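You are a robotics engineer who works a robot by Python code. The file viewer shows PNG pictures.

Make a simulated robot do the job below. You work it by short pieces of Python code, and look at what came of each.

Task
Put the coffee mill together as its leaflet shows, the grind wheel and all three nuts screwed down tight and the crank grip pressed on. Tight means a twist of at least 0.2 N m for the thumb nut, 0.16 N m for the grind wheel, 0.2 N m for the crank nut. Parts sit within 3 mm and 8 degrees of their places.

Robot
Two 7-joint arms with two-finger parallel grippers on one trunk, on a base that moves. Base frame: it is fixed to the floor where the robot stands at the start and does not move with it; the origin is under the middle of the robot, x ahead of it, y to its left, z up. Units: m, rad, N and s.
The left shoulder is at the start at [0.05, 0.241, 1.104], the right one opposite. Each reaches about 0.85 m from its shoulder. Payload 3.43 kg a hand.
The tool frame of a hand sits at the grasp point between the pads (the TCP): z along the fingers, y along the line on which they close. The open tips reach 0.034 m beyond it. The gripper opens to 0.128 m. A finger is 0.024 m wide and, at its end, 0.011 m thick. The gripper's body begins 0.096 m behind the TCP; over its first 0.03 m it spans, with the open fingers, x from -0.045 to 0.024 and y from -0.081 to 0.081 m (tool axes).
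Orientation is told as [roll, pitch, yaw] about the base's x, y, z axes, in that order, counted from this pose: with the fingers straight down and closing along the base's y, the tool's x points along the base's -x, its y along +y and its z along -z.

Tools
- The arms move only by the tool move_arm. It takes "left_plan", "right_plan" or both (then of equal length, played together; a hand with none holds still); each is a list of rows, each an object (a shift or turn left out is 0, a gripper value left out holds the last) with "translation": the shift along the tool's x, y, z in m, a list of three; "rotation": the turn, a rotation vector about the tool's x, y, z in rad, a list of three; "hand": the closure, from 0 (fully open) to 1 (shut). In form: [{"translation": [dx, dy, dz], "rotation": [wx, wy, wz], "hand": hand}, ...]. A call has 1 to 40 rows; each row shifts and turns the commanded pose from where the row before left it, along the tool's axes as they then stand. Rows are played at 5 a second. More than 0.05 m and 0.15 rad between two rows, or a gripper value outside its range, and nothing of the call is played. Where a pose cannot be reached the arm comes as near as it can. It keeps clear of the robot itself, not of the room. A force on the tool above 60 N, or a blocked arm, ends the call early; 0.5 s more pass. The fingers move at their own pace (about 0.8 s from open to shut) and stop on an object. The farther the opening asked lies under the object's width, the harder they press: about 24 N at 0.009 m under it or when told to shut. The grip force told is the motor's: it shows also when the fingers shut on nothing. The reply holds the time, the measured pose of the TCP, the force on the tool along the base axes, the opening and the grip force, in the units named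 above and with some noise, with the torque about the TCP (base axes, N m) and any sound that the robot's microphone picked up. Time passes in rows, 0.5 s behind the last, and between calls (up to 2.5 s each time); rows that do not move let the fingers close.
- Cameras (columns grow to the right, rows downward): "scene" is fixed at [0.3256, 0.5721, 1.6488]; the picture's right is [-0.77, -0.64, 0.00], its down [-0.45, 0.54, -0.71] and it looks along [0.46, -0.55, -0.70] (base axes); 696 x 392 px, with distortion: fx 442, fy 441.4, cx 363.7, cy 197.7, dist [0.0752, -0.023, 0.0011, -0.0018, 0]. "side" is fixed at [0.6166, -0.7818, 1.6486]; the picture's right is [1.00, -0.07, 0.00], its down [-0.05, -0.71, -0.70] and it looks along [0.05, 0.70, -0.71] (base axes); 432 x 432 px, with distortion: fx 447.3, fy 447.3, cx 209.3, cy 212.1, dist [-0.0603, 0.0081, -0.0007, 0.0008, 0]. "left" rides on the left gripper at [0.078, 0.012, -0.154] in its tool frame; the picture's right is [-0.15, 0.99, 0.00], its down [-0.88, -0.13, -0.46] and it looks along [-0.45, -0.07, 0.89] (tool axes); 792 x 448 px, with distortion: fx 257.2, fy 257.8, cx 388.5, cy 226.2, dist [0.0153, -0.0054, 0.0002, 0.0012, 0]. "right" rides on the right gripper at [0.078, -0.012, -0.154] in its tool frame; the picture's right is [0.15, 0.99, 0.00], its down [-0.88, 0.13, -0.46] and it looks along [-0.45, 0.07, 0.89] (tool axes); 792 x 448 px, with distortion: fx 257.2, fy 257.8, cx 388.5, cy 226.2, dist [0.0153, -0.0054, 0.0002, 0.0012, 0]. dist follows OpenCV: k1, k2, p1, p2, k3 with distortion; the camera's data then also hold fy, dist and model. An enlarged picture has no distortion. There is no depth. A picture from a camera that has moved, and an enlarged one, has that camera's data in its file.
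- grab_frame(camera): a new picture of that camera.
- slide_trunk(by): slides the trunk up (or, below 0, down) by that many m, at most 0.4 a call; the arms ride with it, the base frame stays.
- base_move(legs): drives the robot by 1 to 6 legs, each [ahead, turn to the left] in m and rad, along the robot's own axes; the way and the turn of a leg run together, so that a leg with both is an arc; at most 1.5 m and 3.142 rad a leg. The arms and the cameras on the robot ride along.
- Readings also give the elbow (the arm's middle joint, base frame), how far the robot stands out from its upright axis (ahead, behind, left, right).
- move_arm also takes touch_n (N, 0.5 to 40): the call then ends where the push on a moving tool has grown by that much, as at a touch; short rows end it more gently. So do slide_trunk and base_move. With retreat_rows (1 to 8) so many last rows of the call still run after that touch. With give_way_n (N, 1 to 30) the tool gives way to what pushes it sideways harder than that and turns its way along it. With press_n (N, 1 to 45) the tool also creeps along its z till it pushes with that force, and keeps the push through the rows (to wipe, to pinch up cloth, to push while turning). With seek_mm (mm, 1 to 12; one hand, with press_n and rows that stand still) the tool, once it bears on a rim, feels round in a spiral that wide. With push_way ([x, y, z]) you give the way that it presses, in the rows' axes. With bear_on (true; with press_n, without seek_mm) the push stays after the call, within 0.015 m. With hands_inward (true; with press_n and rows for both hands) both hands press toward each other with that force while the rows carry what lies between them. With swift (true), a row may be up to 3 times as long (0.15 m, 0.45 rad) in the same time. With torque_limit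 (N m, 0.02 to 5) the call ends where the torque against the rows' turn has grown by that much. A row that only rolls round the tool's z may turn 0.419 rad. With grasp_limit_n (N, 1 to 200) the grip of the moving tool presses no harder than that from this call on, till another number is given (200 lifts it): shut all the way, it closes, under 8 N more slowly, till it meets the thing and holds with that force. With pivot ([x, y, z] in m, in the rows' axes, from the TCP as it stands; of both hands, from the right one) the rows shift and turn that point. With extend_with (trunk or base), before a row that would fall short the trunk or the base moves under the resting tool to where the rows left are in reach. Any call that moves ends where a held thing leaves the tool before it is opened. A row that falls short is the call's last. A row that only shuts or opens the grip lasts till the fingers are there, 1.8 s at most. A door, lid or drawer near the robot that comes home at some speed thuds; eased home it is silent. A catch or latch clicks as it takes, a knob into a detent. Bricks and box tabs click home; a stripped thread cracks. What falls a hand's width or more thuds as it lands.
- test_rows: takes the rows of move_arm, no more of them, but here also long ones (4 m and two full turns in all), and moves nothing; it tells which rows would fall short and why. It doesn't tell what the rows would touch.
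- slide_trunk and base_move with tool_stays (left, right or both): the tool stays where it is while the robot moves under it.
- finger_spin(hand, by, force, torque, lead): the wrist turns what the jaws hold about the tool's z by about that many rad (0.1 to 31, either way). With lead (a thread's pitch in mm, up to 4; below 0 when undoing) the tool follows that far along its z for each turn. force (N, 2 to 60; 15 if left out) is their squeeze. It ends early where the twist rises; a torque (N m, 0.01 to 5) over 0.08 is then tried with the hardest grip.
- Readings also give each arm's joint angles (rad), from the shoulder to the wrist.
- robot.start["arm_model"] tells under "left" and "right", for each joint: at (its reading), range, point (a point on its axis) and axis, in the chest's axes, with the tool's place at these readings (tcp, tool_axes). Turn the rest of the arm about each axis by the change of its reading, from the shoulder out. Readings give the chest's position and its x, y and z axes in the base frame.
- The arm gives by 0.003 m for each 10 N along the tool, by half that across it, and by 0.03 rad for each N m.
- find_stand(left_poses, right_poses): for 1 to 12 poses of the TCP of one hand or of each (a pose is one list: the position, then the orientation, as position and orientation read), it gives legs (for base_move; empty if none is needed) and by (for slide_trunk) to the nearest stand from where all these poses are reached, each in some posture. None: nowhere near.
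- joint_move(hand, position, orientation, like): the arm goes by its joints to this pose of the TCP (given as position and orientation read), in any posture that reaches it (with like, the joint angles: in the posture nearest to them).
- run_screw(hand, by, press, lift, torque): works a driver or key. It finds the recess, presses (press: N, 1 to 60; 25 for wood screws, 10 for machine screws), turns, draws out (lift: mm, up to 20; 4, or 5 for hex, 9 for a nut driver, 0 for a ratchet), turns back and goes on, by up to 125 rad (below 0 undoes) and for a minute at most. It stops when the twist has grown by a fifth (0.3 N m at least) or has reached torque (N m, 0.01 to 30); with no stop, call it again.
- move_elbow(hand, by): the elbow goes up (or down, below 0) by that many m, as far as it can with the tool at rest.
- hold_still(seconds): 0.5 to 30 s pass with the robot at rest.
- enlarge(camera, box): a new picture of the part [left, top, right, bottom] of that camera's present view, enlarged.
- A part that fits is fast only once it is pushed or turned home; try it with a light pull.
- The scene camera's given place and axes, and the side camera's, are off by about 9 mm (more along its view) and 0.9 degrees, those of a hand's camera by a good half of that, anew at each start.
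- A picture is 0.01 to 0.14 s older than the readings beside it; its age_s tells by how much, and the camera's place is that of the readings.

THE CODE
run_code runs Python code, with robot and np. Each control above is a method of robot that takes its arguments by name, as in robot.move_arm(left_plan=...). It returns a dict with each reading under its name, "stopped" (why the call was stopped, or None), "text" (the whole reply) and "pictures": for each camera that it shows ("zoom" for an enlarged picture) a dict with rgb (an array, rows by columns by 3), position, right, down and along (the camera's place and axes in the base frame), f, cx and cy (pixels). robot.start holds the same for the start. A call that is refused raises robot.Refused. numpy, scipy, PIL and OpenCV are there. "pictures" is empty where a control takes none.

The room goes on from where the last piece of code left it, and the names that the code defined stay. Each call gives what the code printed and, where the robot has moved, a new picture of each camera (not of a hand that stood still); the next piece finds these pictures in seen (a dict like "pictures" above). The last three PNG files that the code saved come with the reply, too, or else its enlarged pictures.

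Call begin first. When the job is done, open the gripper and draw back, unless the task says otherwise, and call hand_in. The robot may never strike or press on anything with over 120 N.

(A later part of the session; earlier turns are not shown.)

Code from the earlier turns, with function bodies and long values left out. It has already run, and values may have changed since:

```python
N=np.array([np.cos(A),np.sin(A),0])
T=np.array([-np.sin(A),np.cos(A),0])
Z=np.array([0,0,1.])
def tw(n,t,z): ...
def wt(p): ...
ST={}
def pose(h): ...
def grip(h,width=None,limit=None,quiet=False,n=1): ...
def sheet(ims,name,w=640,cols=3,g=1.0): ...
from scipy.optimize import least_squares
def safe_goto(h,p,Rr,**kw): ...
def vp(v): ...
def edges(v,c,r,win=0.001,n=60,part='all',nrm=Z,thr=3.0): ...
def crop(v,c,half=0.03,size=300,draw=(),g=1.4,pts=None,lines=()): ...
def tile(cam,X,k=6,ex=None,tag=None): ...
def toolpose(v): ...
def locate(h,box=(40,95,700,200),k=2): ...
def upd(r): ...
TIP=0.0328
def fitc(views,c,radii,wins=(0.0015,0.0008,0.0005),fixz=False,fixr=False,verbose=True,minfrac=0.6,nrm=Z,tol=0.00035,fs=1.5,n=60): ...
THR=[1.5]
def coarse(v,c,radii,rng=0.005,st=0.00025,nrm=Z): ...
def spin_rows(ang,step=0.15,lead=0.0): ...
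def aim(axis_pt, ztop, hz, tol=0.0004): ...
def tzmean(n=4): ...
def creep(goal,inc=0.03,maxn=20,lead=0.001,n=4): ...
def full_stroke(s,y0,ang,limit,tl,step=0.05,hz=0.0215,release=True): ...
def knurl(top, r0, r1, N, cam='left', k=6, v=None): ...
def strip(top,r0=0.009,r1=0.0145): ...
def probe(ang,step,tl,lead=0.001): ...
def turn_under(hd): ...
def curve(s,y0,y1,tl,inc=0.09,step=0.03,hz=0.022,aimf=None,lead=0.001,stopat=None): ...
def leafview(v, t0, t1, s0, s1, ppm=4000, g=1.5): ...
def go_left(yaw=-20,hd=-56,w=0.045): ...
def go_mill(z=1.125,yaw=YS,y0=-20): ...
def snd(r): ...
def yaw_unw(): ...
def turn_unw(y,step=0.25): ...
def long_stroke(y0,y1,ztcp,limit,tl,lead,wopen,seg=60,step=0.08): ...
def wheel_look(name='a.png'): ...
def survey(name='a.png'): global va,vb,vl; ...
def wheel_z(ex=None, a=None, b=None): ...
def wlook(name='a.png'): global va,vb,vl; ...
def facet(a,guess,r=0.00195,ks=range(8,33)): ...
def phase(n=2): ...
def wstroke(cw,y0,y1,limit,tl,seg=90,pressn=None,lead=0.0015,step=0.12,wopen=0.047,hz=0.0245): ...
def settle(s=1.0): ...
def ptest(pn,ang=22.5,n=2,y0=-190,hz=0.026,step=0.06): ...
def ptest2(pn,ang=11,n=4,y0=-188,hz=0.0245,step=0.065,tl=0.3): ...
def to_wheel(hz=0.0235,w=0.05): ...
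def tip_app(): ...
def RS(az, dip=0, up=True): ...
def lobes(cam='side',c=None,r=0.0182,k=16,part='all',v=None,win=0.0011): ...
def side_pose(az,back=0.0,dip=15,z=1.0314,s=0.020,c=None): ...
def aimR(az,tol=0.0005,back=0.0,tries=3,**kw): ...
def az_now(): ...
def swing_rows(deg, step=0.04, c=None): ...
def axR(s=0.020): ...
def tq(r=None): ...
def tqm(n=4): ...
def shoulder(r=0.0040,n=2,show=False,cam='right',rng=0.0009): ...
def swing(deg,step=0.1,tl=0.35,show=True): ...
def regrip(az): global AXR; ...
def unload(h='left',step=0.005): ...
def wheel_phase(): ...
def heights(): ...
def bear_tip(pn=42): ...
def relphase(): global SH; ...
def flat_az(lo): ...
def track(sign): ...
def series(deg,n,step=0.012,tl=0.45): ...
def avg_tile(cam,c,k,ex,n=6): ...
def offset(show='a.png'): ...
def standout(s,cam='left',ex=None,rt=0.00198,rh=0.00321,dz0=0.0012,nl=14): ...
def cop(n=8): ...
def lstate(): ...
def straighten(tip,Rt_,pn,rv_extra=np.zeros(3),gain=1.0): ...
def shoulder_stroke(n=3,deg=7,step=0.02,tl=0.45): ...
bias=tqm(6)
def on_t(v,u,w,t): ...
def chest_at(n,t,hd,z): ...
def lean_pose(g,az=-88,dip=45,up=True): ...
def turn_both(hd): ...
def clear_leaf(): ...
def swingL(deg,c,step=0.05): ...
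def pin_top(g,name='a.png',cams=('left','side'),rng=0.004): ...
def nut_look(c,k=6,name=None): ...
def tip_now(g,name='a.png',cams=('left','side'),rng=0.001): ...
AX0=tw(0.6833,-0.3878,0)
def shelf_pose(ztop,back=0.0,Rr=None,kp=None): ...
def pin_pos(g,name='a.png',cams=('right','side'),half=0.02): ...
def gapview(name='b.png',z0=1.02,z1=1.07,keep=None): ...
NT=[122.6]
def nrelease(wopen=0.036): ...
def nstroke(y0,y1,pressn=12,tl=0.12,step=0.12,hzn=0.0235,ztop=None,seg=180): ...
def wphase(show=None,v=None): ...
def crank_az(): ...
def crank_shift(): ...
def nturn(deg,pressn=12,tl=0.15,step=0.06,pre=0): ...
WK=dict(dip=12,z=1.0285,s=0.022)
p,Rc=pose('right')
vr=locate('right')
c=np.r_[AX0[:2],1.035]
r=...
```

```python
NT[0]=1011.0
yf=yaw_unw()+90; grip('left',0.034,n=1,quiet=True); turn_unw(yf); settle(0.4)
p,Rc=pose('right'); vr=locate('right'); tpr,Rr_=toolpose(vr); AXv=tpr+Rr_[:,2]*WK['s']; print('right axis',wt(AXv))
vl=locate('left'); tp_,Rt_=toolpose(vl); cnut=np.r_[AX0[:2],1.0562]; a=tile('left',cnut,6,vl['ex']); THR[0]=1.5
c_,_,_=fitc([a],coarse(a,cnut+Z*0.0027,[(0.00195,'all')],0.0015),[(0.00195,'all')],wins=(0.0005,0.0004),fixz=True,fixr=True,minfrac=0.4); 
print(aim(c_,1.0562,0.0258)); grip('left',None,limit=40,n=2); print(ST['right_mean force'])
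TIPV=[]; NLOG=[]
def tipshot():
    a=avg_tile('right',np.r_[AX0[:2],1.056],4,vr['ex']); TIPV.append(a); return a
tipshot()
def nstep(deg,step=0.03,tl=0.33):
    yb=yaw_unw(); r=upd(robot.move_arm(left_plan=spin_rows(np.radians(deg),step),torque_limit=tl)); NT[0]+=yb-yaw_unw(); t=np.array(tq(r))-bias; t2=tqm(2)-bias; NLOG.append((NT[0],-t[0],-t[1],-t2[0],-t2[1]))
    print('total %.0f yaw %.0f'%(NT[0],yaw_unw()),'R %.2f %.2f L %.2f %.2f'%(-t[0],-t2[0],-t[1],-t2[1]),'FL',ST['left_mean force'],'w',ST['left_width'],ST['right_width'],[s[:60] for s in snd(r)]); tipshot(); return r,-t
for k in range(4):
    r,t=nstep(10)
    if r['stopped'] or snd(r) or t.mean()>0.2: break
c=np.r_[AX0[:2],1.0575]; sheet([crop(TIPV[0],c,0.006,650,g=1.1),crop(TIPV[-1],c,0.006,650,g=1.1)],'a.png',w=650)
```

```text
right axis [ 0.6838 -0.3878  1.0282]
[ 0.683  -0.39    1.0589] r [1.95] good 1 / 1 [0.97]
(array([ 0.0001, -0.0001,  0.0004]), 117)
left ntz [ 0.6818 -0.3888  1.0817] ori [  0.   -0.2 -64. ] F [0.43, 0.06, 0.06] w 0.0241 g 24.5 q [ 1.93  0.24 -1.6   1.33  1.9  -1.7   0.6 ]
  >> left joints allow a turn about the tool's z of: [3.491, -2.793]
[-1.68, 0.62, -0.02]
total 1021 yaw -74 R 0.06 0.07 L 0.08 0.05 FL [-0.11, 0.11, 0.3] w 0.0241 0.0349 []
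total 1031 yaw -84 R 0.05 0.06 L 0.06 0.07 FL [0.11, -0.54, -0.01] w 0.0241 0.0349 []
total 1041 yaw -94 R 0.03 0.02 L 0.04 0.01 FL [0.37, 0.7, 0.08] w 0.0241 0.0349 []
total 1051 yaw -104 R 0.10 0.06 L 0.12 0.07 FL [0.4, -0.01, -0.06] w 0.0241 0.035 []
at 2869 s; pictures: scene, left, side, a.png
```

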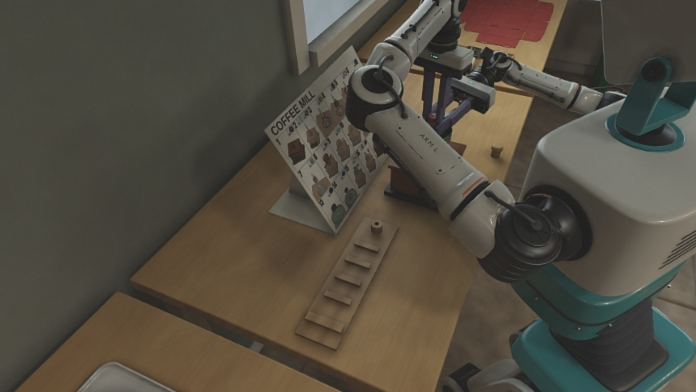

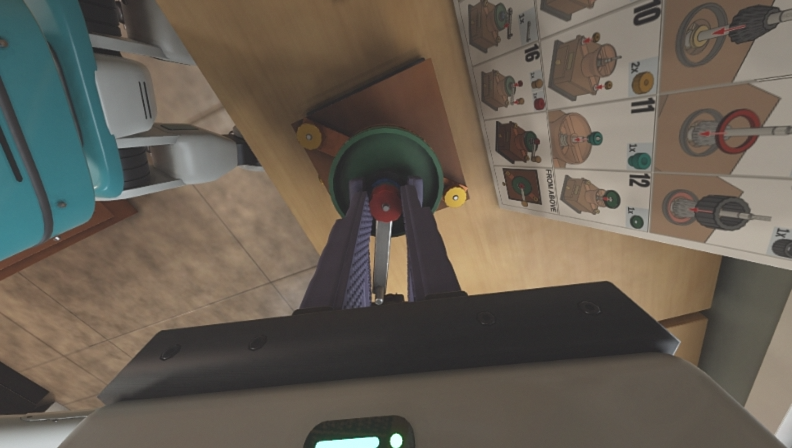

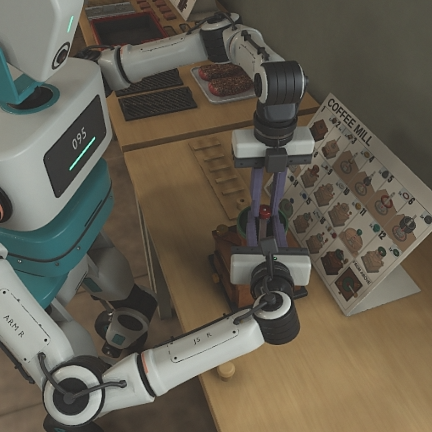

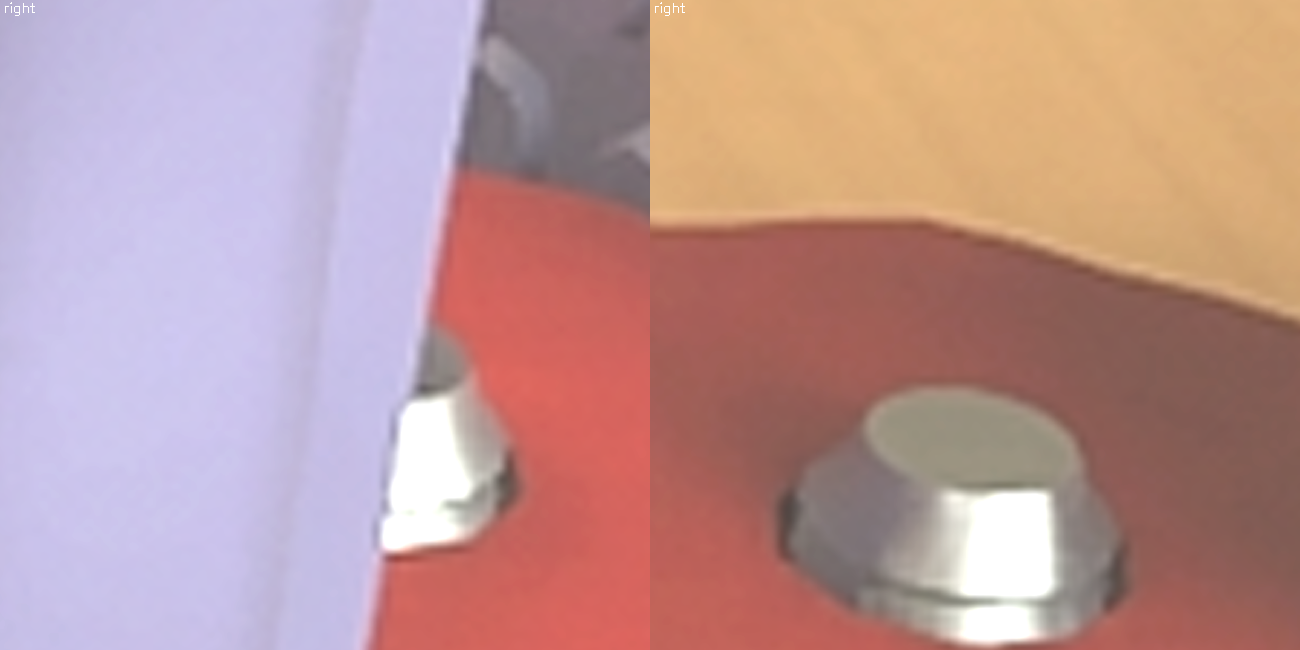

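```python
i0=len(TIPV)-1
for k in range(3):
    r,t=nstep(10)
    if r['stopped'] or snd(r) or t.mean()>0.22: break
c=np.r_[AX0[:2],1.0555]; sheet([crop(u,c,0.005,400,g=1.0) for u in TIPV[i0:]],'a.png',w=400)
```

```text
total 1060 yaw -114 R 0.07 0.08 L 0.10 0.09 FL [0.95, -0.92, 0.19] w 0.0241 0.035 []
total 1070 yaw -124 R 0.13 0.06 L 0.14 0.07 FL [0.15, 0.82, -0.1] w 0.0241 0.035 []
total 1080 yaw -134 R 0.10 0.11 L 0.14 0.09 FL [1.39, -0.73, -0.33] w 0.0241 0.0349 []
at 2877 s; pictures: scene, left, side, a.png
```

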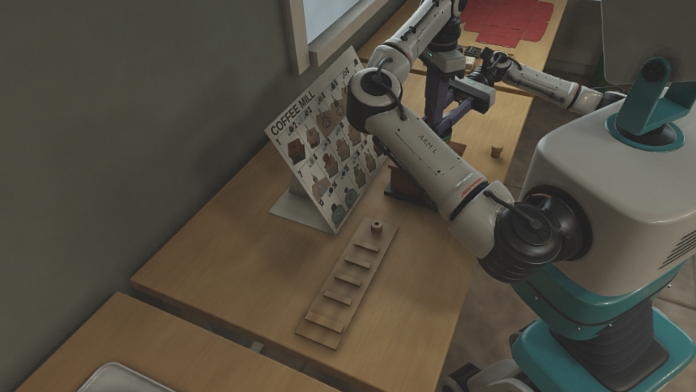

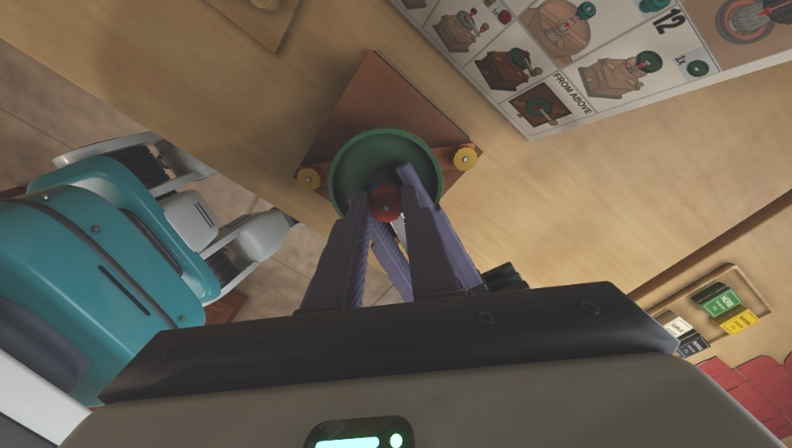

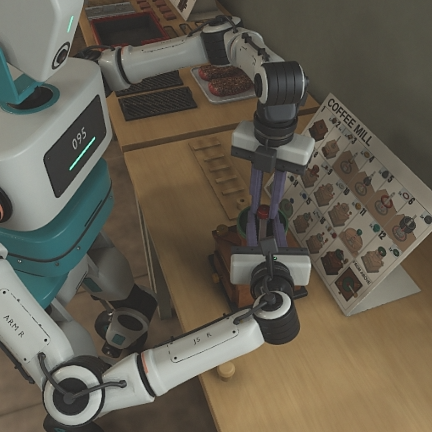

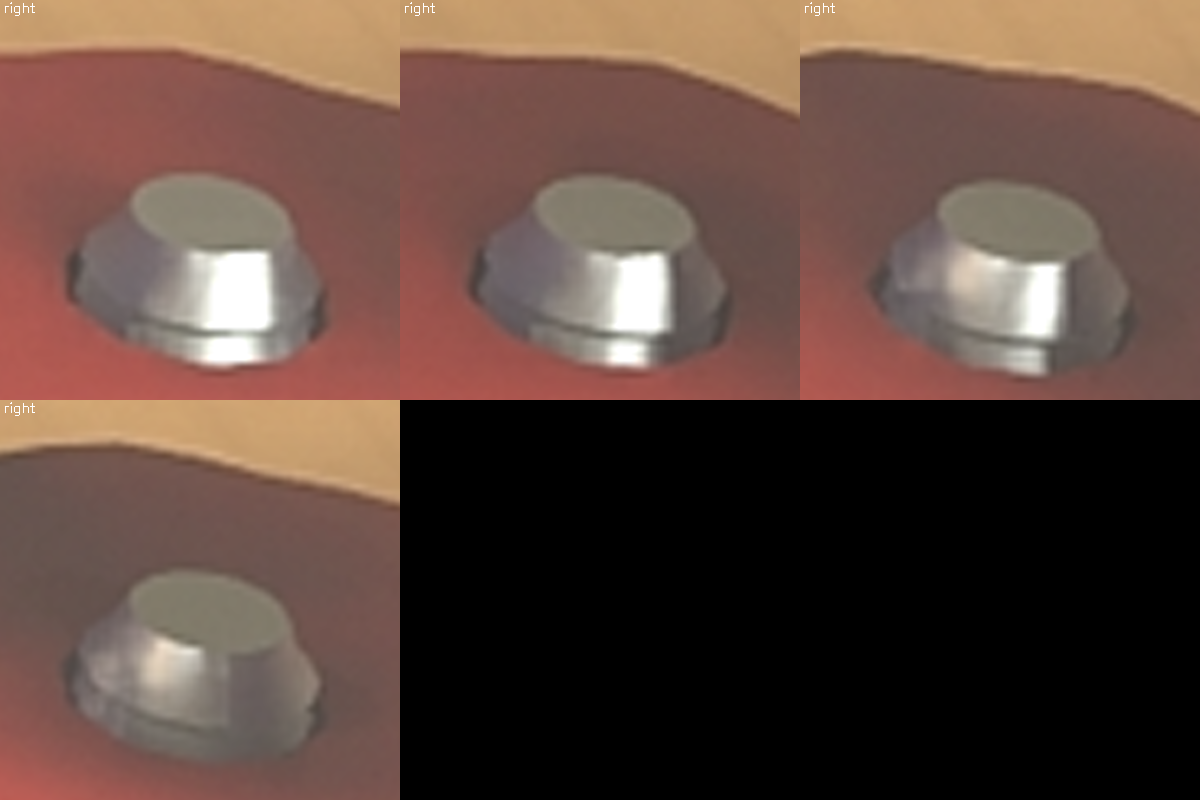

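```python
def tip_phase(cam='left',n=5,show=None,ks=(12,14,16,18,20,24)):
    g=TPc[0]; a=avg_tile(cam,g,6,None,n=n); a['rgb']=(a['rgb']*0.7).astype(np.uint8)
    th=THR[0]; THR[0]=1.5; H_,cc=facet(a,g,ks=ks); THR[0]=th; TPc[0]=cc
    if show: sheet([crop(a,cc,0.005,600,g=1.2)],show,w=600)
    return H_
TPc=[tw(0.683,-0.390,1.0589)]
for cam in ('left','left','left','right','right'):
    H_=tip_phase(cam,show='a.png' if cam=='left' else 'b.png'); print(cam,wt(TPc[0]),{k:(round(float(np.degrees(np.angle(h))/k),1),round(float(abs(h))*1000,1)) for k,h in H_.items()})
r=settle(0.5)
```

```text
left [ 0.683  -0.3899  1.0589] {12: (13.1, 3.7), 14: (10.4, 1.1), 16: (5.4, 3.5), 18: (-9.0, 1.0), 20: (6.5, 3.1), 24: (6.7, 2.8)}
left [ 0.683  -0.3899  1.0589] {12: (12.4, 3.6), 14: (11.4, 1.7), 16: (5.6, 3.5), 18: (-7.4, 1.1), 20: (6.6, 3.0), 24: (6.8, 3.0)}
left [ 0.683  -0.3899  1.0589] {12: (14.6, 3.6), 14: (-11.9, 1.2), 16: (5.3, 3.0), 18: (-7.2, 1.9), 20: (7.1, 2.3), 24: (-7.1, 2.7)}
right [ 0.6841 -0.3891  1.0589] {12: (-6.8, 5.6), 14: (4.3, 1.4), 16: (8.3, 4.7), 18: (-5.7, 15.2), 20: (1.7, 16.6), 24: (3.4, 11.3)}
right [ 0.6838 -0.3892  1.0589] {12: (0.3, 18.8), 14: (-11.7, 3.3), 16: (0.9, 6.8), 18: (3.0, 14.9), 20: (-5.4, 3.3), 24: (-0.5, 13.1)}
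at 2877 s; pictures: scene, side, a.png, b.png
```

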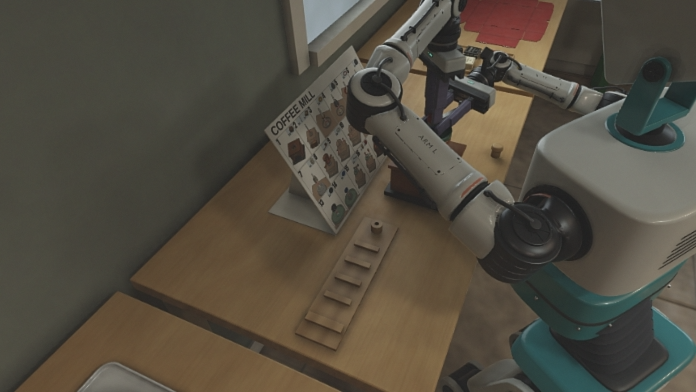

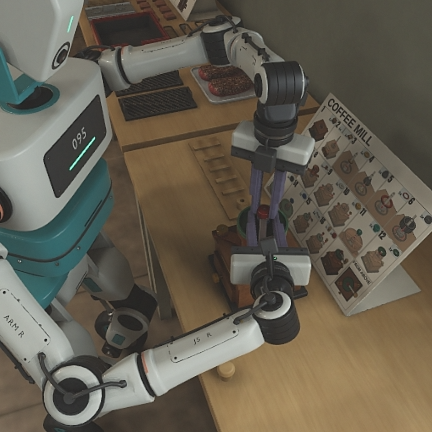

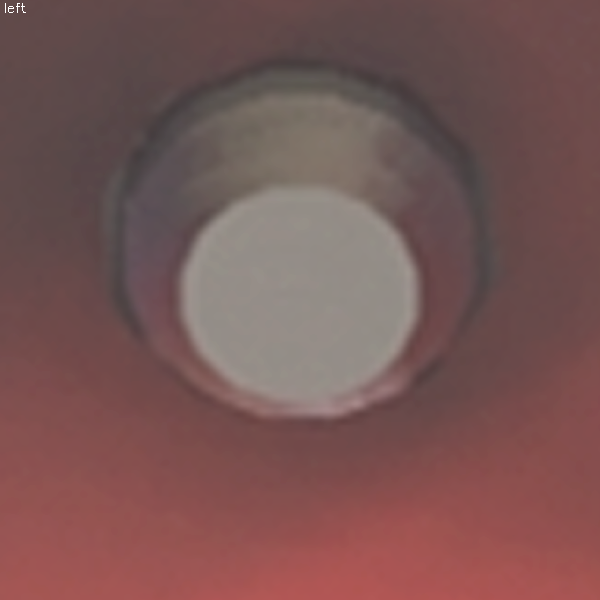

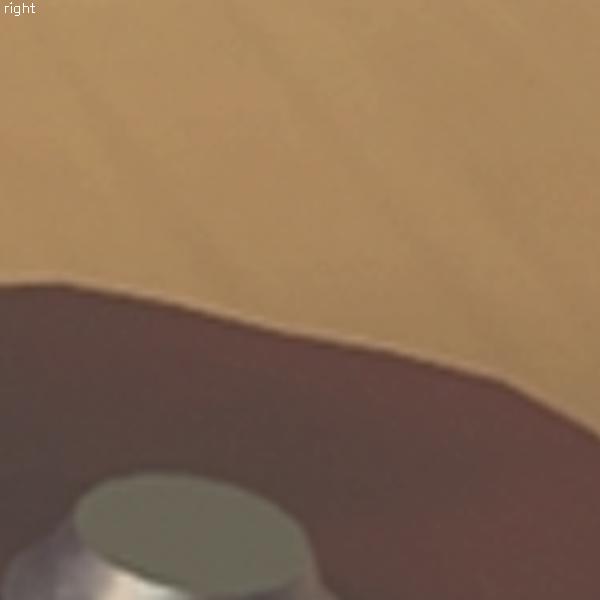

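```python
def nregrip(dyaw=45,ztop=1.0560,hzn=0.0255):
    yf=yaw_unw()+dyaw; grip('left',0.034,n=1,quiet=True); turn_unw(yf); settle(0.4)
    vl=locate('left'); cnut=np.r_[AX0[:2],1.0589]; a=tile('left',cnut,6,vl['ex']); th=THR[0]; THR[0]=1.5
    c_,_,g=fitc([a],coarse(a,TPc[0],[(0.00195,'all')],0.0012),[(0.00195,'all')],wins=(0.0005,0.0004),fixz=True,fixr=True,minfrac=0.6); THR[0]=th
    if len(g): TPc[0]=c_
    aim(TPc[0],ztop,hzn); grip('left',None,limit=40,n=2,quiet=True); print('regrip yaw %.0f'%yaw_unw(),'w',ST['left_width'],ST['left_mean force'],ST['right_mean force'])
TPc[0]=tw(0.683,-0.390,1.0589)
nregrip(45)
for k in range(5):
    r,t=nstep(9,step=0.025)
    if r['stopped'] or snd(r) or t.mean()>0.24: break
```

```text
[ 0.6831 -0.3903  1.0589] r [1.95] good 1 / 1 [0.85]
regrip yaw -89 w 0.0243 [-0.33, 0.03, 0.04] [0.08, 0.11, 0.01]
total 1089 yaw -98 R 0.12 0.08 L 0.14 0.08 FL [0.65, -0.29, 0.24] w 0.0243 0.0349 []
total 1098 yaw -107 R 0.17 0.10 L 0.12 0.13 FL [0.93, -0.34, -0.07] w 0.0243 0.035 []
total 1107 yaw -116 R 0.13 0.12 L 0.17 0.11 FL [0.81, -0.15, -0.09] w 0.0243 0.035 []
total 1115 yaw -125 R 0.18 0.06 L 0.18 0.09 FL [0.74, -0.37, 0.33] w 0.0241 0.035 []
total 1125 yaw -134 R 0.23 0.11 L 0.17 0.14 FL [1.47, -1.14, -0.38] w 0.0241 0.035 []
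at 2895 s; pictures: scene, side, 5237_zoom.png, 5238_zoom.png, 5239_zoom.png
```

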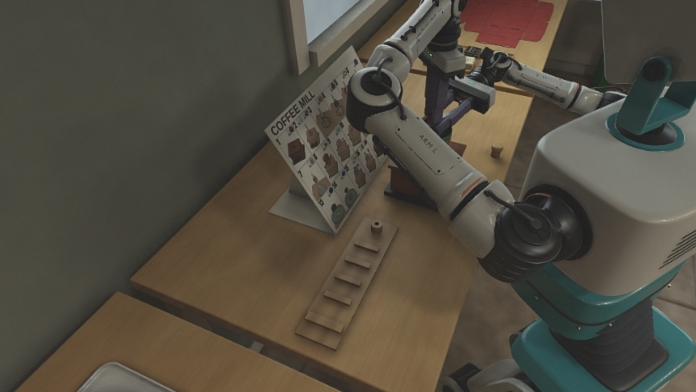

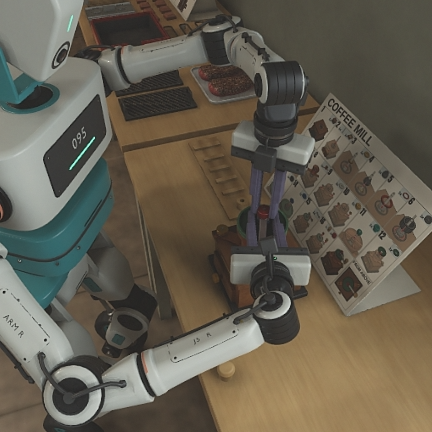

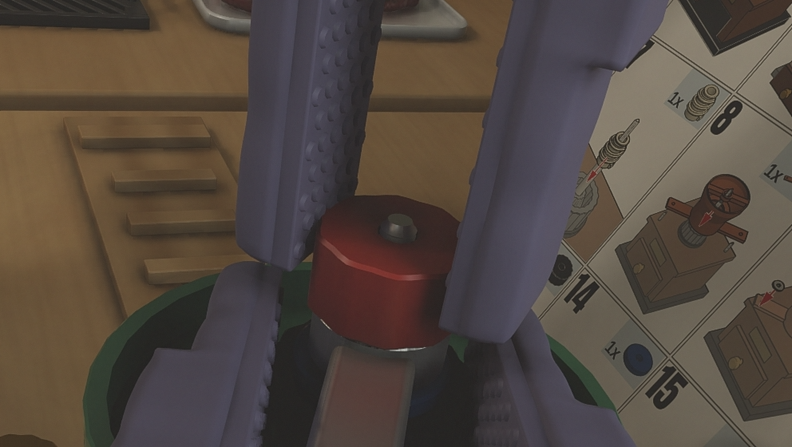

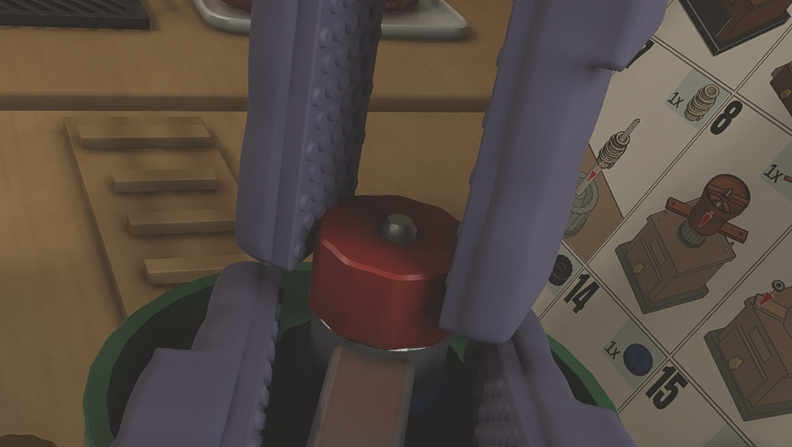

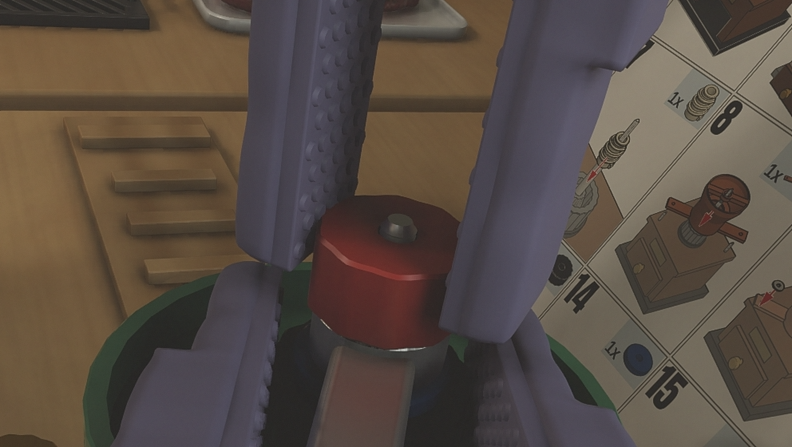

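```python
nregrip(45)
for k in range(5):
    r,t=nstep(9,step=0.025)
    if r['stopped'] or snd(r) or t.mean()>0.275: break
print(wt(pose('left')[0]),pose('left')[0][2]-TIP)
```

```text
[ 0.6831 -0.3905  1.0589] r [1.95] good 1 / 1 [0.83]
regrip yaw -89 w 0.0244 [-0.27, -0.17, 0.26] [-0.18, 0.15, 0.37]
total 1133 yaw -98 R 0.22 0.16 L 0.21 0.12 FL [0.09, -0.72, -0.22] w 0.0244 0.0349 []
total 1142 yaw -107 R 0.22 0.12 L 0.21 0.14 FL [0.41, -0.11, 0.34] w 0.0244 0.0349 []
total 1151 yaw -116 R 0.20 0.16 L 0.23 0.14 FL [1.13, -0.58, 0.3] w 0.0244 0.0349 []
total 1160 yaw -125 R 0.22 0.18 L 0.28 0.15 FL [0.97, -0.67, 0.45] w 0.0244 0.0346 []
total 1168 yaw -134 R 0.26 0.17 L 0.23 0.16 FL [-0.55, 0.56, 0.2] w 0.0244 0.0346 []
[ 0.6825 -0.3915  1.0821] 1.0493000000000001
at 2918 s; pictures: scene, side, 5306_zoom.png, 5307_zoom.png, 5308_zoom.png
```

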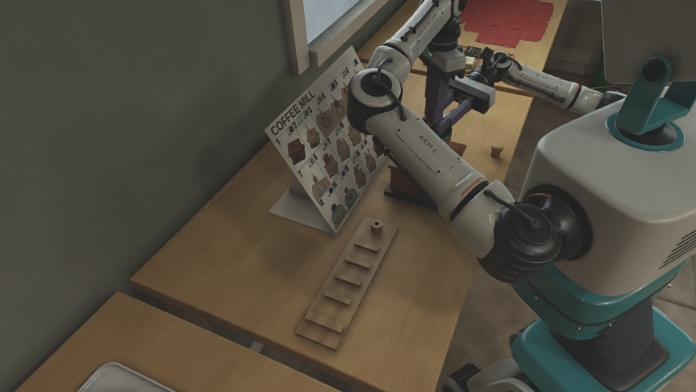

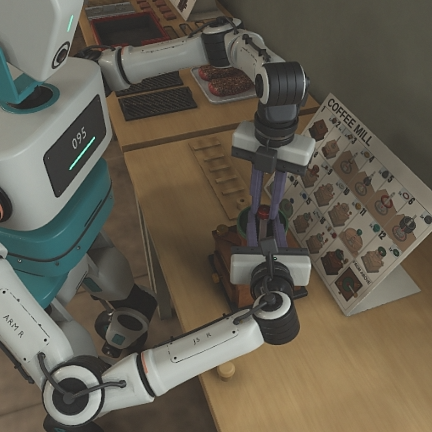

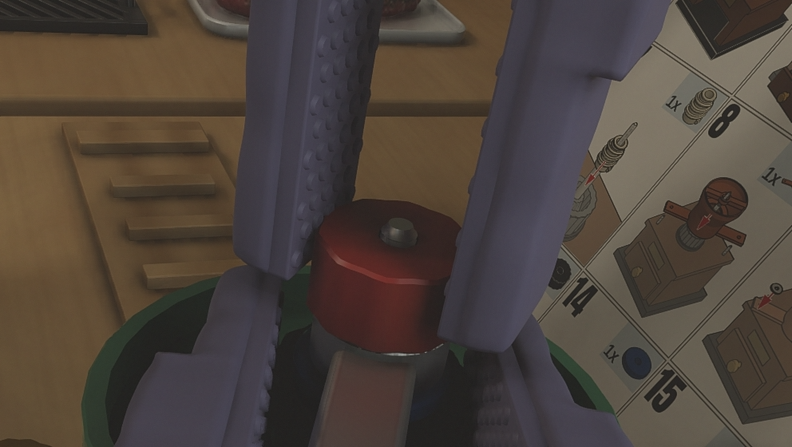

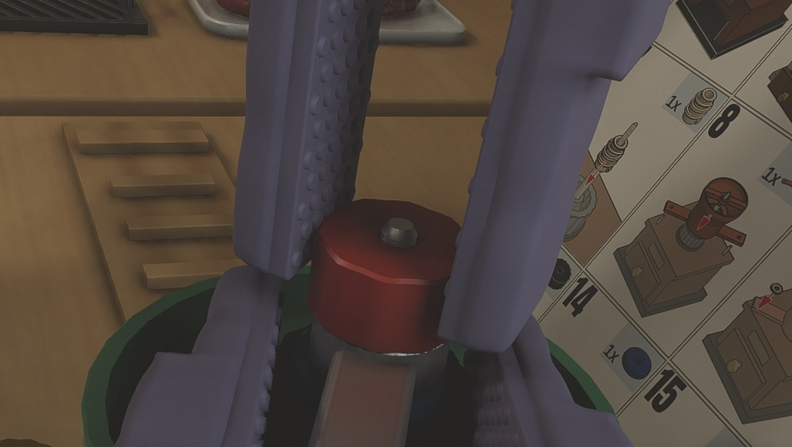

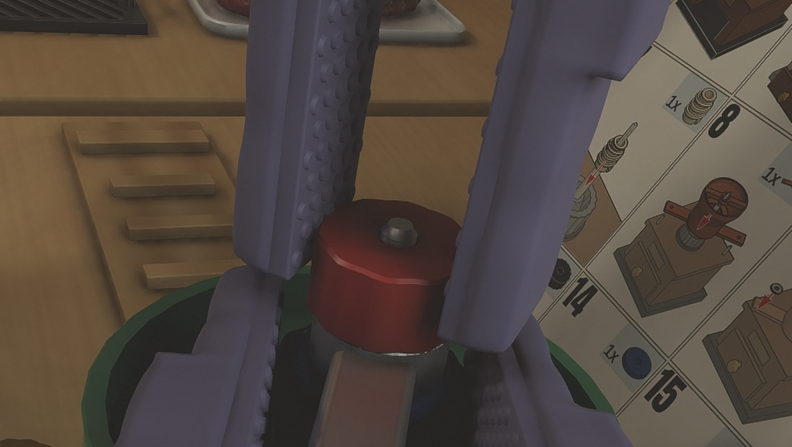

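```python
def backp(a,e,z):
    p_,Rn=vp(a); d=np.c_[(e[:,0]-a['cx'])/a['f'],(e[:,1]-a['cy'])/a['f'],np.ones(len(e))]@Rn.T; return p_+d*((z-p_[2])/d[:,2])[:,None]
def proud(a,g=tw(0.683,-0.390,1.0589),show=False):
    th=THR[0]; THR[0]=2.0
    c0=coarse(a,g,[(0.00195,'all')],0.003,st=0.0002); ct,_,gd=fitc([a],c0,[(0.00195,'all')],wins=(0.0004,0.0003),fixz=True,fixr=True,minfrac=0.4,verbose=False); THR[0]=th
    e=edges(a,ct-Z*0.003,0.01295,0.0012,part='far',n=400,thr=2.0); E=[e]
    def f(x,e):
        X=backp(a,e,ct[2]-x[0]*1e-3)-ct; u=np.c_[X@N,X@T]; t_=np.arctan2(u[:,1],u[:,0])
        s=np.abs(((t_-x[1])*10/(2*np.pi)+0.5)%1-0.5)*2
        return np.hypot(*u.T)*1e3-(R_OUT[0]-R_OUT[1]*s**R_OUT[2])
    p_=vp(a)[0]; hv=(ct-p_)*[1,1,0]; hv/=np.linalg.norm(hv); X=backp(a,e,ct[2]-0.003)-ct; keep=(X@hv)/np.linalg.norm(X[:,:2],axis=1)>np.cos(np.radians(42)); e=e[keep]
    best=min((least_squares(f,[3.0,ph],args=(e,),loss='cauchy',f_scale=0.06) for ph in np.radians([0,9,18,27])),key=lambda o:o.cost)
    if show:
        X=backp(a,e,ct[2]-best.x[0]*1e-3)-ct; return ct,np.degrees(np.arctan2(X@T,X@N)),np.hypot(X@N,X@T)*1e3,best
    return ct,best.x[0],np.degrees(best.x[1])%36,np.mean(np.abs(best.fun)<0.1),len(e)
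R_OUT=[13.4,0.85,0.8]
ct,t_,r_,b=proud(TIPV[5],show=True); print(b.x); print(np.round(np.c_[t_,r_][::3],2).tolist())
for a,l in zip(TIPV[1:],NLOG):
    try:
        ct,dz,ph,inl,n_=proud(a); print('%.0f'%l[0],'twist %.2f'%((l[1]+l[2])/2),'proud %.3f'%dz,'lobe %.1f'%ph,'lobe+hand %.1f'%((ph+l[0])%36),'inl %.2f'%inl,n_,wt(ct))
    except Exception as ex: print(l[0],ex)
```

```text
[ 4.0605 -2.5297]
[[28.67, 13.07], [32.59, 13.83], [35.12, 13.89], [38.24, 14.38], [42.31, 12.43], [45.75, 13.08], [49.11, 13.99], [52.06, 14.75], [53.05, 12.38], [57.45, 16.69], [68.22, 13.21], [70.35, 14.57], [72.82, 16.35], [78.35, 15.71], [88.26, 12.36], [90.66, 12.53]]
1021 twist 0.07 proud 2.334 lobe 30.8 lobe+hand 7.5 inl 0.17 47 [ 0.6845 -0.3862  1.0589]
1031 twist 0.05 proud 2.851 lobe 23.5 lobe+hand 10.3 inl 0.25 20 [ 0.6801 -0.3886  1.0589]
1041 twist 0.03 proud 3.789 lobe 17.2 lobe+hand 14.1 inl 0.12 41 [ 0.6856 -0.3913  1.0589]
1051 twist 0.11 proud 2.910 lobe 28.8 lobe+hand 35.5 inl 0.14 42 [ 0.6819 -0.388   1.0589]
1060 twist 0.09 proud 4.061 lobe 35.1 lobe+hand 15.5 inl 0.17 46 [ 0.6834 -0.3888  1.0589]
1070 twist 0.13 proud 3.746 lobe 21.4 lobe+hand 11.5 inl 0.17 42 [ 0.6848 -0.3899  1.0589]
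1080 twist 0.12 proud 3.566 lobe 28.4 lobe+hand 28.9 inl 0.17 46 [ 0.6808 -0.3877  1.0589]
1089 twist 0.13 proud 3.413 lobe 0.6 lobe+hand 9.6 inl 0.17 47 [ 0.6829 -0.3886  1.0589]
1098 twist 0.15 proud 3.485 lobe 8.3 lobe+hand 26.1 inl 0.14 44 [ 0.684  -0.3895  1.0589]
1107 twist 0.15 proud 2.837 lobe 28.8 lobe+hand 19.3 inl 0.15 34 [ 0.6797 -0.388   1.0589]
1115 twist 0.18 proud 4.020 lobe 13.2 lobe+hand 12.6 inl 0.16 62 [ 0.6853 -0.3905  1.0589]
1125 twist 0.20 proud 2.937 lobe 1.0 lobe+hand 9.7 inl 0.11 57 [ 0.6825 -0.3884  1.0589]
1133 twist 0.22 proud 3.764 lobe 9.8 lobe+hand 26.9 inl 0.16 50 [ 0.6843 -0.3897  1.0589]
1142 twist 0.22 proud 3.991 lobe 14.0 lobe+hand 4.0 inl 0.22 32 [ 0.6796 -0.3883  1.0589]
1151 twist 0.22 proud 2.434 lobe 7.4 lobe+hand 6.1 inl 0.48 97 [ 0.6816 -0.3936  1.0589]
1160 twist 0.25 proud 2.439 lobe 34.1 lobe+hand 5.7 inl 0.70 97 [ 0.6816 -0.3933  1.0589]
1168 twist 0.24 proud 2.451 lobe 25.1 lobe+hand 5.3 inl 0.49 97 [ 0.6819 -0.3937  1.0589]
at 2918 s; pictures: none, as the robot has not moved
```

```python
def proud(a,g=tw(0.6819,-0.3925,1.0589),rng=0.0016):
    th=THR[0]; THR[0]=2.0
    c0=coarse(a,g,[(0.00195,'all')],rng,st=0.00015); ct,_,gd=fitc([a],c0,[(0.00195,'all')],wins=(0.0003,0.0002),fixz=True,fixr=True,minfrac=0.4,verbose=False,n=120,tol=0.0001); THR[0]=th
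    e=edges(a,ct-Z*0.0024,0.01295,0.0005,part='far',n=500,thr=2.0)
    p_=vp(a)[0]; hv=(ct-p_)*[1,1,0]; hv/=np.linalg.norm(hv); X=backp(a,e,ct[2]-0.0024)-ct; keep=(X@hv)/np.linalg.norm(X[:,:2],axis=1)>np.cos(np.radians(38)); e=e[keep]
    def f(x):
        X=backp(a,e,ct[2]-x[0]*1e-3)-ct; u=np.c_[X@N,X@T]; t_=np.arctan2(u[:,1],u[:,0])
        s=np.abs(((t_-x[1])*10/(2*np.pi)+0.5)%1-0.5)*2
        return np.hypot(*u.T)*1e3-(R_OUT[0]-R_OUT[1]*(1-(1-s)**R_OUT[2]))
    best=min((least_squares(f,[2.4,ph],loss='cauchy',f_scale=0.05) for ph in np.radians([0,9,18,27])),key=lambda o:o.cost)
    return ct,best.x[0],np.degrees(best.x[1])%36,np.mean(np.abs(best.fun)<0.1),len(e),e,best
R_OUT=[13.4,0.8,1.7]
ct,dz,ph,inl,n_,e,b=proud(TIPV[-2]); X=backp(TIPV[-2],e,ct[2]-dz*1e-3)-ct; print(np.round(np.c_[np.degrees(np.arctan2(X@T,X@N)),np.hypot(X@N,X@T)*1e3,b.fun][::3],2).tolist())
ims=[]
for a,l in zip(TIPV[1:],NLOG):
    try:
        ct,dz,ph,inl,n_,e,b=proud(a); print('%.0f'%l[0],'twist %.2f'%((l[1]+l[2])/2),'proud %.3f'%dz,'lobe %.1f'%ph,'lobe+hand %.1f'%((ph+l[0])%36),'inl %.2f'%inl,n_,wt(ct)); ims.append(crop(a,ct,0.012,400,g=1.0,draw=[(ct,0.00195)]))
    except Exception as ex: print(l[0],ex)
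sheet(ims[3::3],'a.png',w=400); r=settle(0.5)
```

```text
[[26.81, 12.69, -0.23], [29.3, 12.83, -0.23], [31.61, 12.9, -0.31], [34.05, 13.05, -0.33], [36.27, 13.1, -0.16], [38.31, 13.03, -0.09], [40.37, 12.97, -0.03], [42.34, 12.83, -0.07], [44.47, 12.79, -0.01], [46.62, 12.76, 0.05], [48.75, 12.71, 0.06], [50.82, 12.56, -0.05], [53.06, 12.59, -0.01], [55.31, 12.69, 0.05], [57.54, 12.79, 0.09], [59.75, 12.89, 0.11], [61.93, 13.04, 0.16], [64.08, 13.0, 0.01], [66.22, 13.08, -0.03], [68.33, 13.24, -0.02], [70.46, 13.23, -0.16], [72.61, 13.17, -0.07], [74.83, 13.02, -0.07], [76.99, 13.01, 0.04], [79.19, 12.95, 0.1], [81.52, 12.78, 0.02], [83.82, 12.67, -0.0], [86.14, 12.58, -0.04], [88.36, 12.57, -0.03], [90.51, 12.61, -0.01], [92.55, 12.71, 0.04], [94.63, 12.77, 0.03], [96.75, 12.8, -0.03], [98.75, 12.88, -0.03], [100.81, 12.93, -0.1]]
1021 twist 0.07 proud 2.235 lobe 29.2 lobe+hand 5.9 inl 0.65 68 [ 0.6804 -0.3952  1.0589]
1031 twist 0.05 proud 2.288 lobe 20.2 lobe+hand 6.9 inl 0.82 87 [ 0.6805 -0.3952  1.0589]
1041 twist 0.03 proud 2.343 lobe 9.8 lobe+hand 6.7 inl 0.52 104 [ 0.6803 -0.3956  1.0589]
1051 twist 0.11 proud 2.257 lobe 0.6 lobe+hand 7.3 inl 0.65 105 [ 0.6804 -0.3946  1.0589]
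1060 twist 0.09 proud 2.252 lobe 26.5 lobe+hand 6.9 inl 0.69 106 [ 0.6804 -0.3947  1.0589]
1070 twist 0.13 proud 2.290 lobe 15.9 lobe+hand 6.0 inl 0.58 105 [ 0.6804 -0.3951  1.0589]
1080 twist 0.12 proud 2.324 lobe 7.5 lobe+hand 8.0 inl 0.56 104 [ 0.6804 -0.3945  1.0589]
1089 twist 0.13 proud 2.295 lobe 33.2 lobe+hand 6.1 inl 0.77 106 [ 0.6807 -0.395   1.0589]
1098 twist 0.15 proud 2.309 lobe 23.8 lobe+hand 5.6 inl 0.51 107 [ 0.6806 -0.3951  1.0589]
1107 twist 0.15 proud 2.345 lobe 15.3 lobe+hand 5.8 inl 0.57 105 [ 0.6805 -0.3949  1.0589]
1115 twist 0.18 proud 2.336 lobe 6.5 lobe+hand 5.9 inl 0.59 104 [ 0.6805 -0.395   1.0589]
1125 twist 0.20 proud 2.342 lobe 33.4 lobe+hand 6.0 inl 0.73 105 [ 0.6804 -0.3946  1.0589]
1133 twist 0.22 proud 2.377 lobe 24.4 lobe+hand 5.6 inl 0.58 105 [ 0.6808 -0.395   1.0589]
1142 twist 0.22 proud 2.398 lobe 15.8 lobe+hand 5.7 inl 0.51 103 [ 0.6807 -0.3951  1.0589]
1151 twist 0.22 proud 2.391 lobe 6.1 lobe+hand 4.8 inl 0.64 102 [ 0.6816 -0.3936  1.0589]
1160 twist 0.25 proud 2.423 lobe 34.3 lobe+hand 6.0 inl 0.74 104 [ 0.6816 -0.3932  1.0589]
1168 twist 0.24 proud 2.421 lobe 25.3 lobe+hand 5.5 inl 0.60 105 [ 0.6819 -0.3937  1.0589]
at 2918 s; pictures: scene, side, a.png
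```

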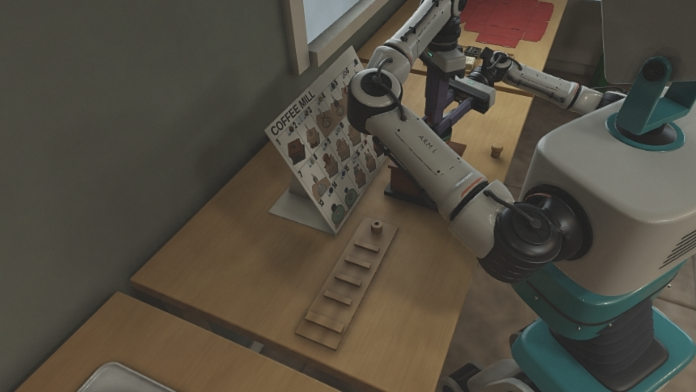

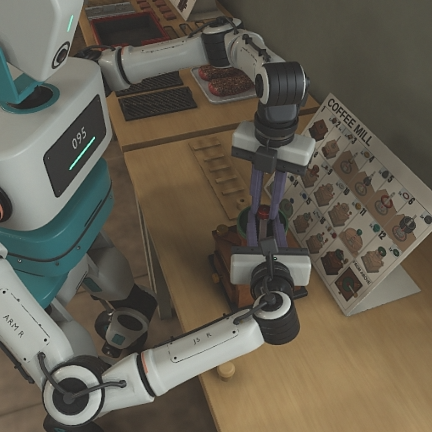

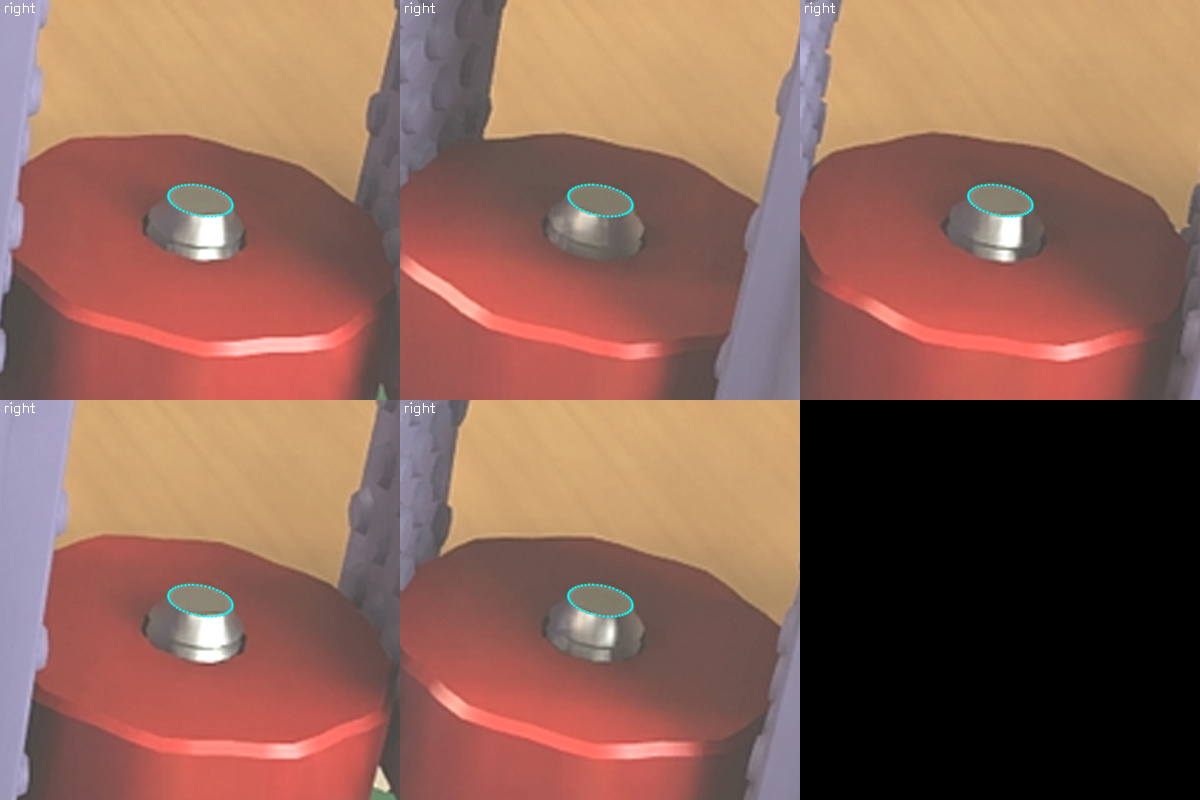

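```python
grip('right',0.044,n=2,quiet=True); print('open',np.round(tqm(6)-bias,3),ST['left_mean force'],ST['right_mean force'])
for k in range(7):
    r=upd(robot.move_arm(right_plan=swing_rows(-2.5,0.012),torque_limit=0.35)); t=np.array(tq(r))-bias; t2=tqm(1)-bias
    print('az %.1f R %.2f %.2f L %.2f %.2f'%(az_now(),t[0],t2[0],t[1],t2[1]),'FR',ST['right_mean force'],'FL',ST['left_mean force'],[s[:50] for s in snd(r)])
    if r['stopped']: break
```

```text
open [0.013 0.01 ] [-0.81, 0.71, 0.2] [0.13, -0.21, 0.17]
az 71.8 R -0.06 -0.18 L -0.07 -0.17 FR [-1.47, 0.4, 0.46] FL [0.1, 0.1, -0.09] []
az 73.8 R -0.27 -0.20 L -0.27 -0.23 FR [-2.41, 0.43, 1.09] FL [0.61, -0.45, 0.0] []
az 76.3 R -0.30 -0.26 L -0.26 -0.18 FR [-2.76, 0.2, 0.91] FL [0.61, -0.19, -0.24] []
az 79.0 R -0.19 -0.18 L -0.26 -0.18 FR [-1.47, 0.42, 1.96] FL [0.61, -0.36, 0.03] []
az 81.4 R -0.27 -0.21 L -0.20 -0.20 FR [-2.55, 0.06, 2.6] FL [0.4, -0.45, -0.24] []
az 84.1 R -0.29 -0.18 L -0.23 -0.18 FR [-2.1, -0.8, 2.46] FL [0.63, 0.1, -0.1] []
az 86.6 R -0.25 -0.17 L -0.21 -0.17 FR [-2.32, -0.07, 1.39] FL [0.79, -0.38, -0.2] []
at 2933 s; pictures: scene, right, side
```

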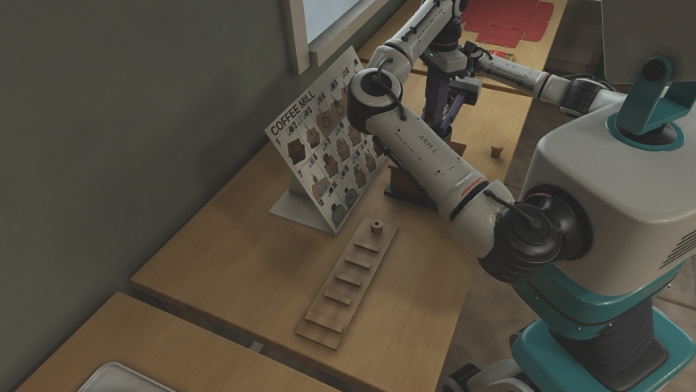

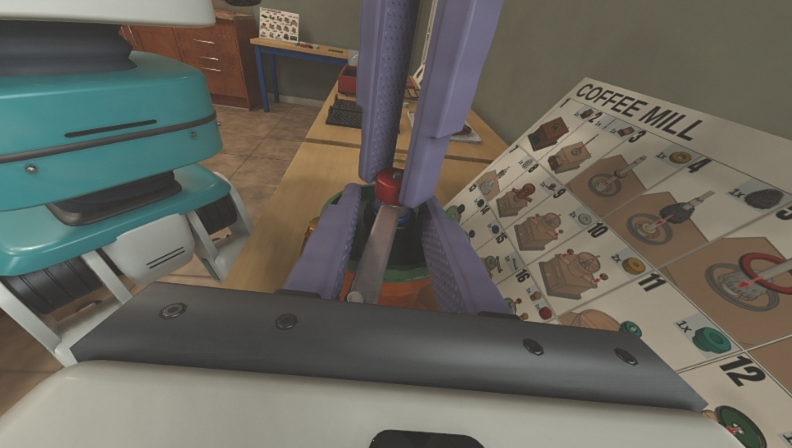

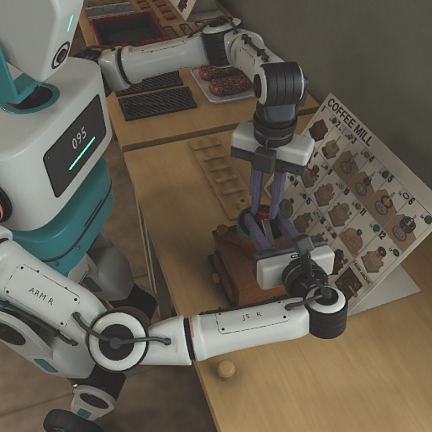

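```python
r=upd(robot.move_arm(right_plan=swing_rows(3.5,0.02))); settle(0.6); print(az_now(),aimR(az_now(),back=0.0,**WK))
vr=locate('right'); c=np.r_[AX0[:2],1.035]; a=avg_tile('right',c,4,vr['ex'])
grip('right',None,limit=40,n=2); print(np.round(tqm(3)-bias,3))
sheet([crop(a,c,0.03,700,g=1.5),crop(tile('side',c,6),c,0.045,700,g=2.0)],'a.png',w=700)
```

```text
83.44530859579022 [ 0.26  0.19 -0.6 ]
right ntz [ 0.6796 -0.4098  1.0327] ori [  0.3  77.5 -96.4] F [0.02, -0.09, -0.02] w 0.0347 g 23.8 q [ 1.17  0.26 -0.94  0.9  -0.85  1.62 -1.45]
  >> right joints allow a turn about the tool's z of: [4.887, -1.571]
[-0.007 -0.025]
at 2939 s; pictures: scene, right, side, a.png
```

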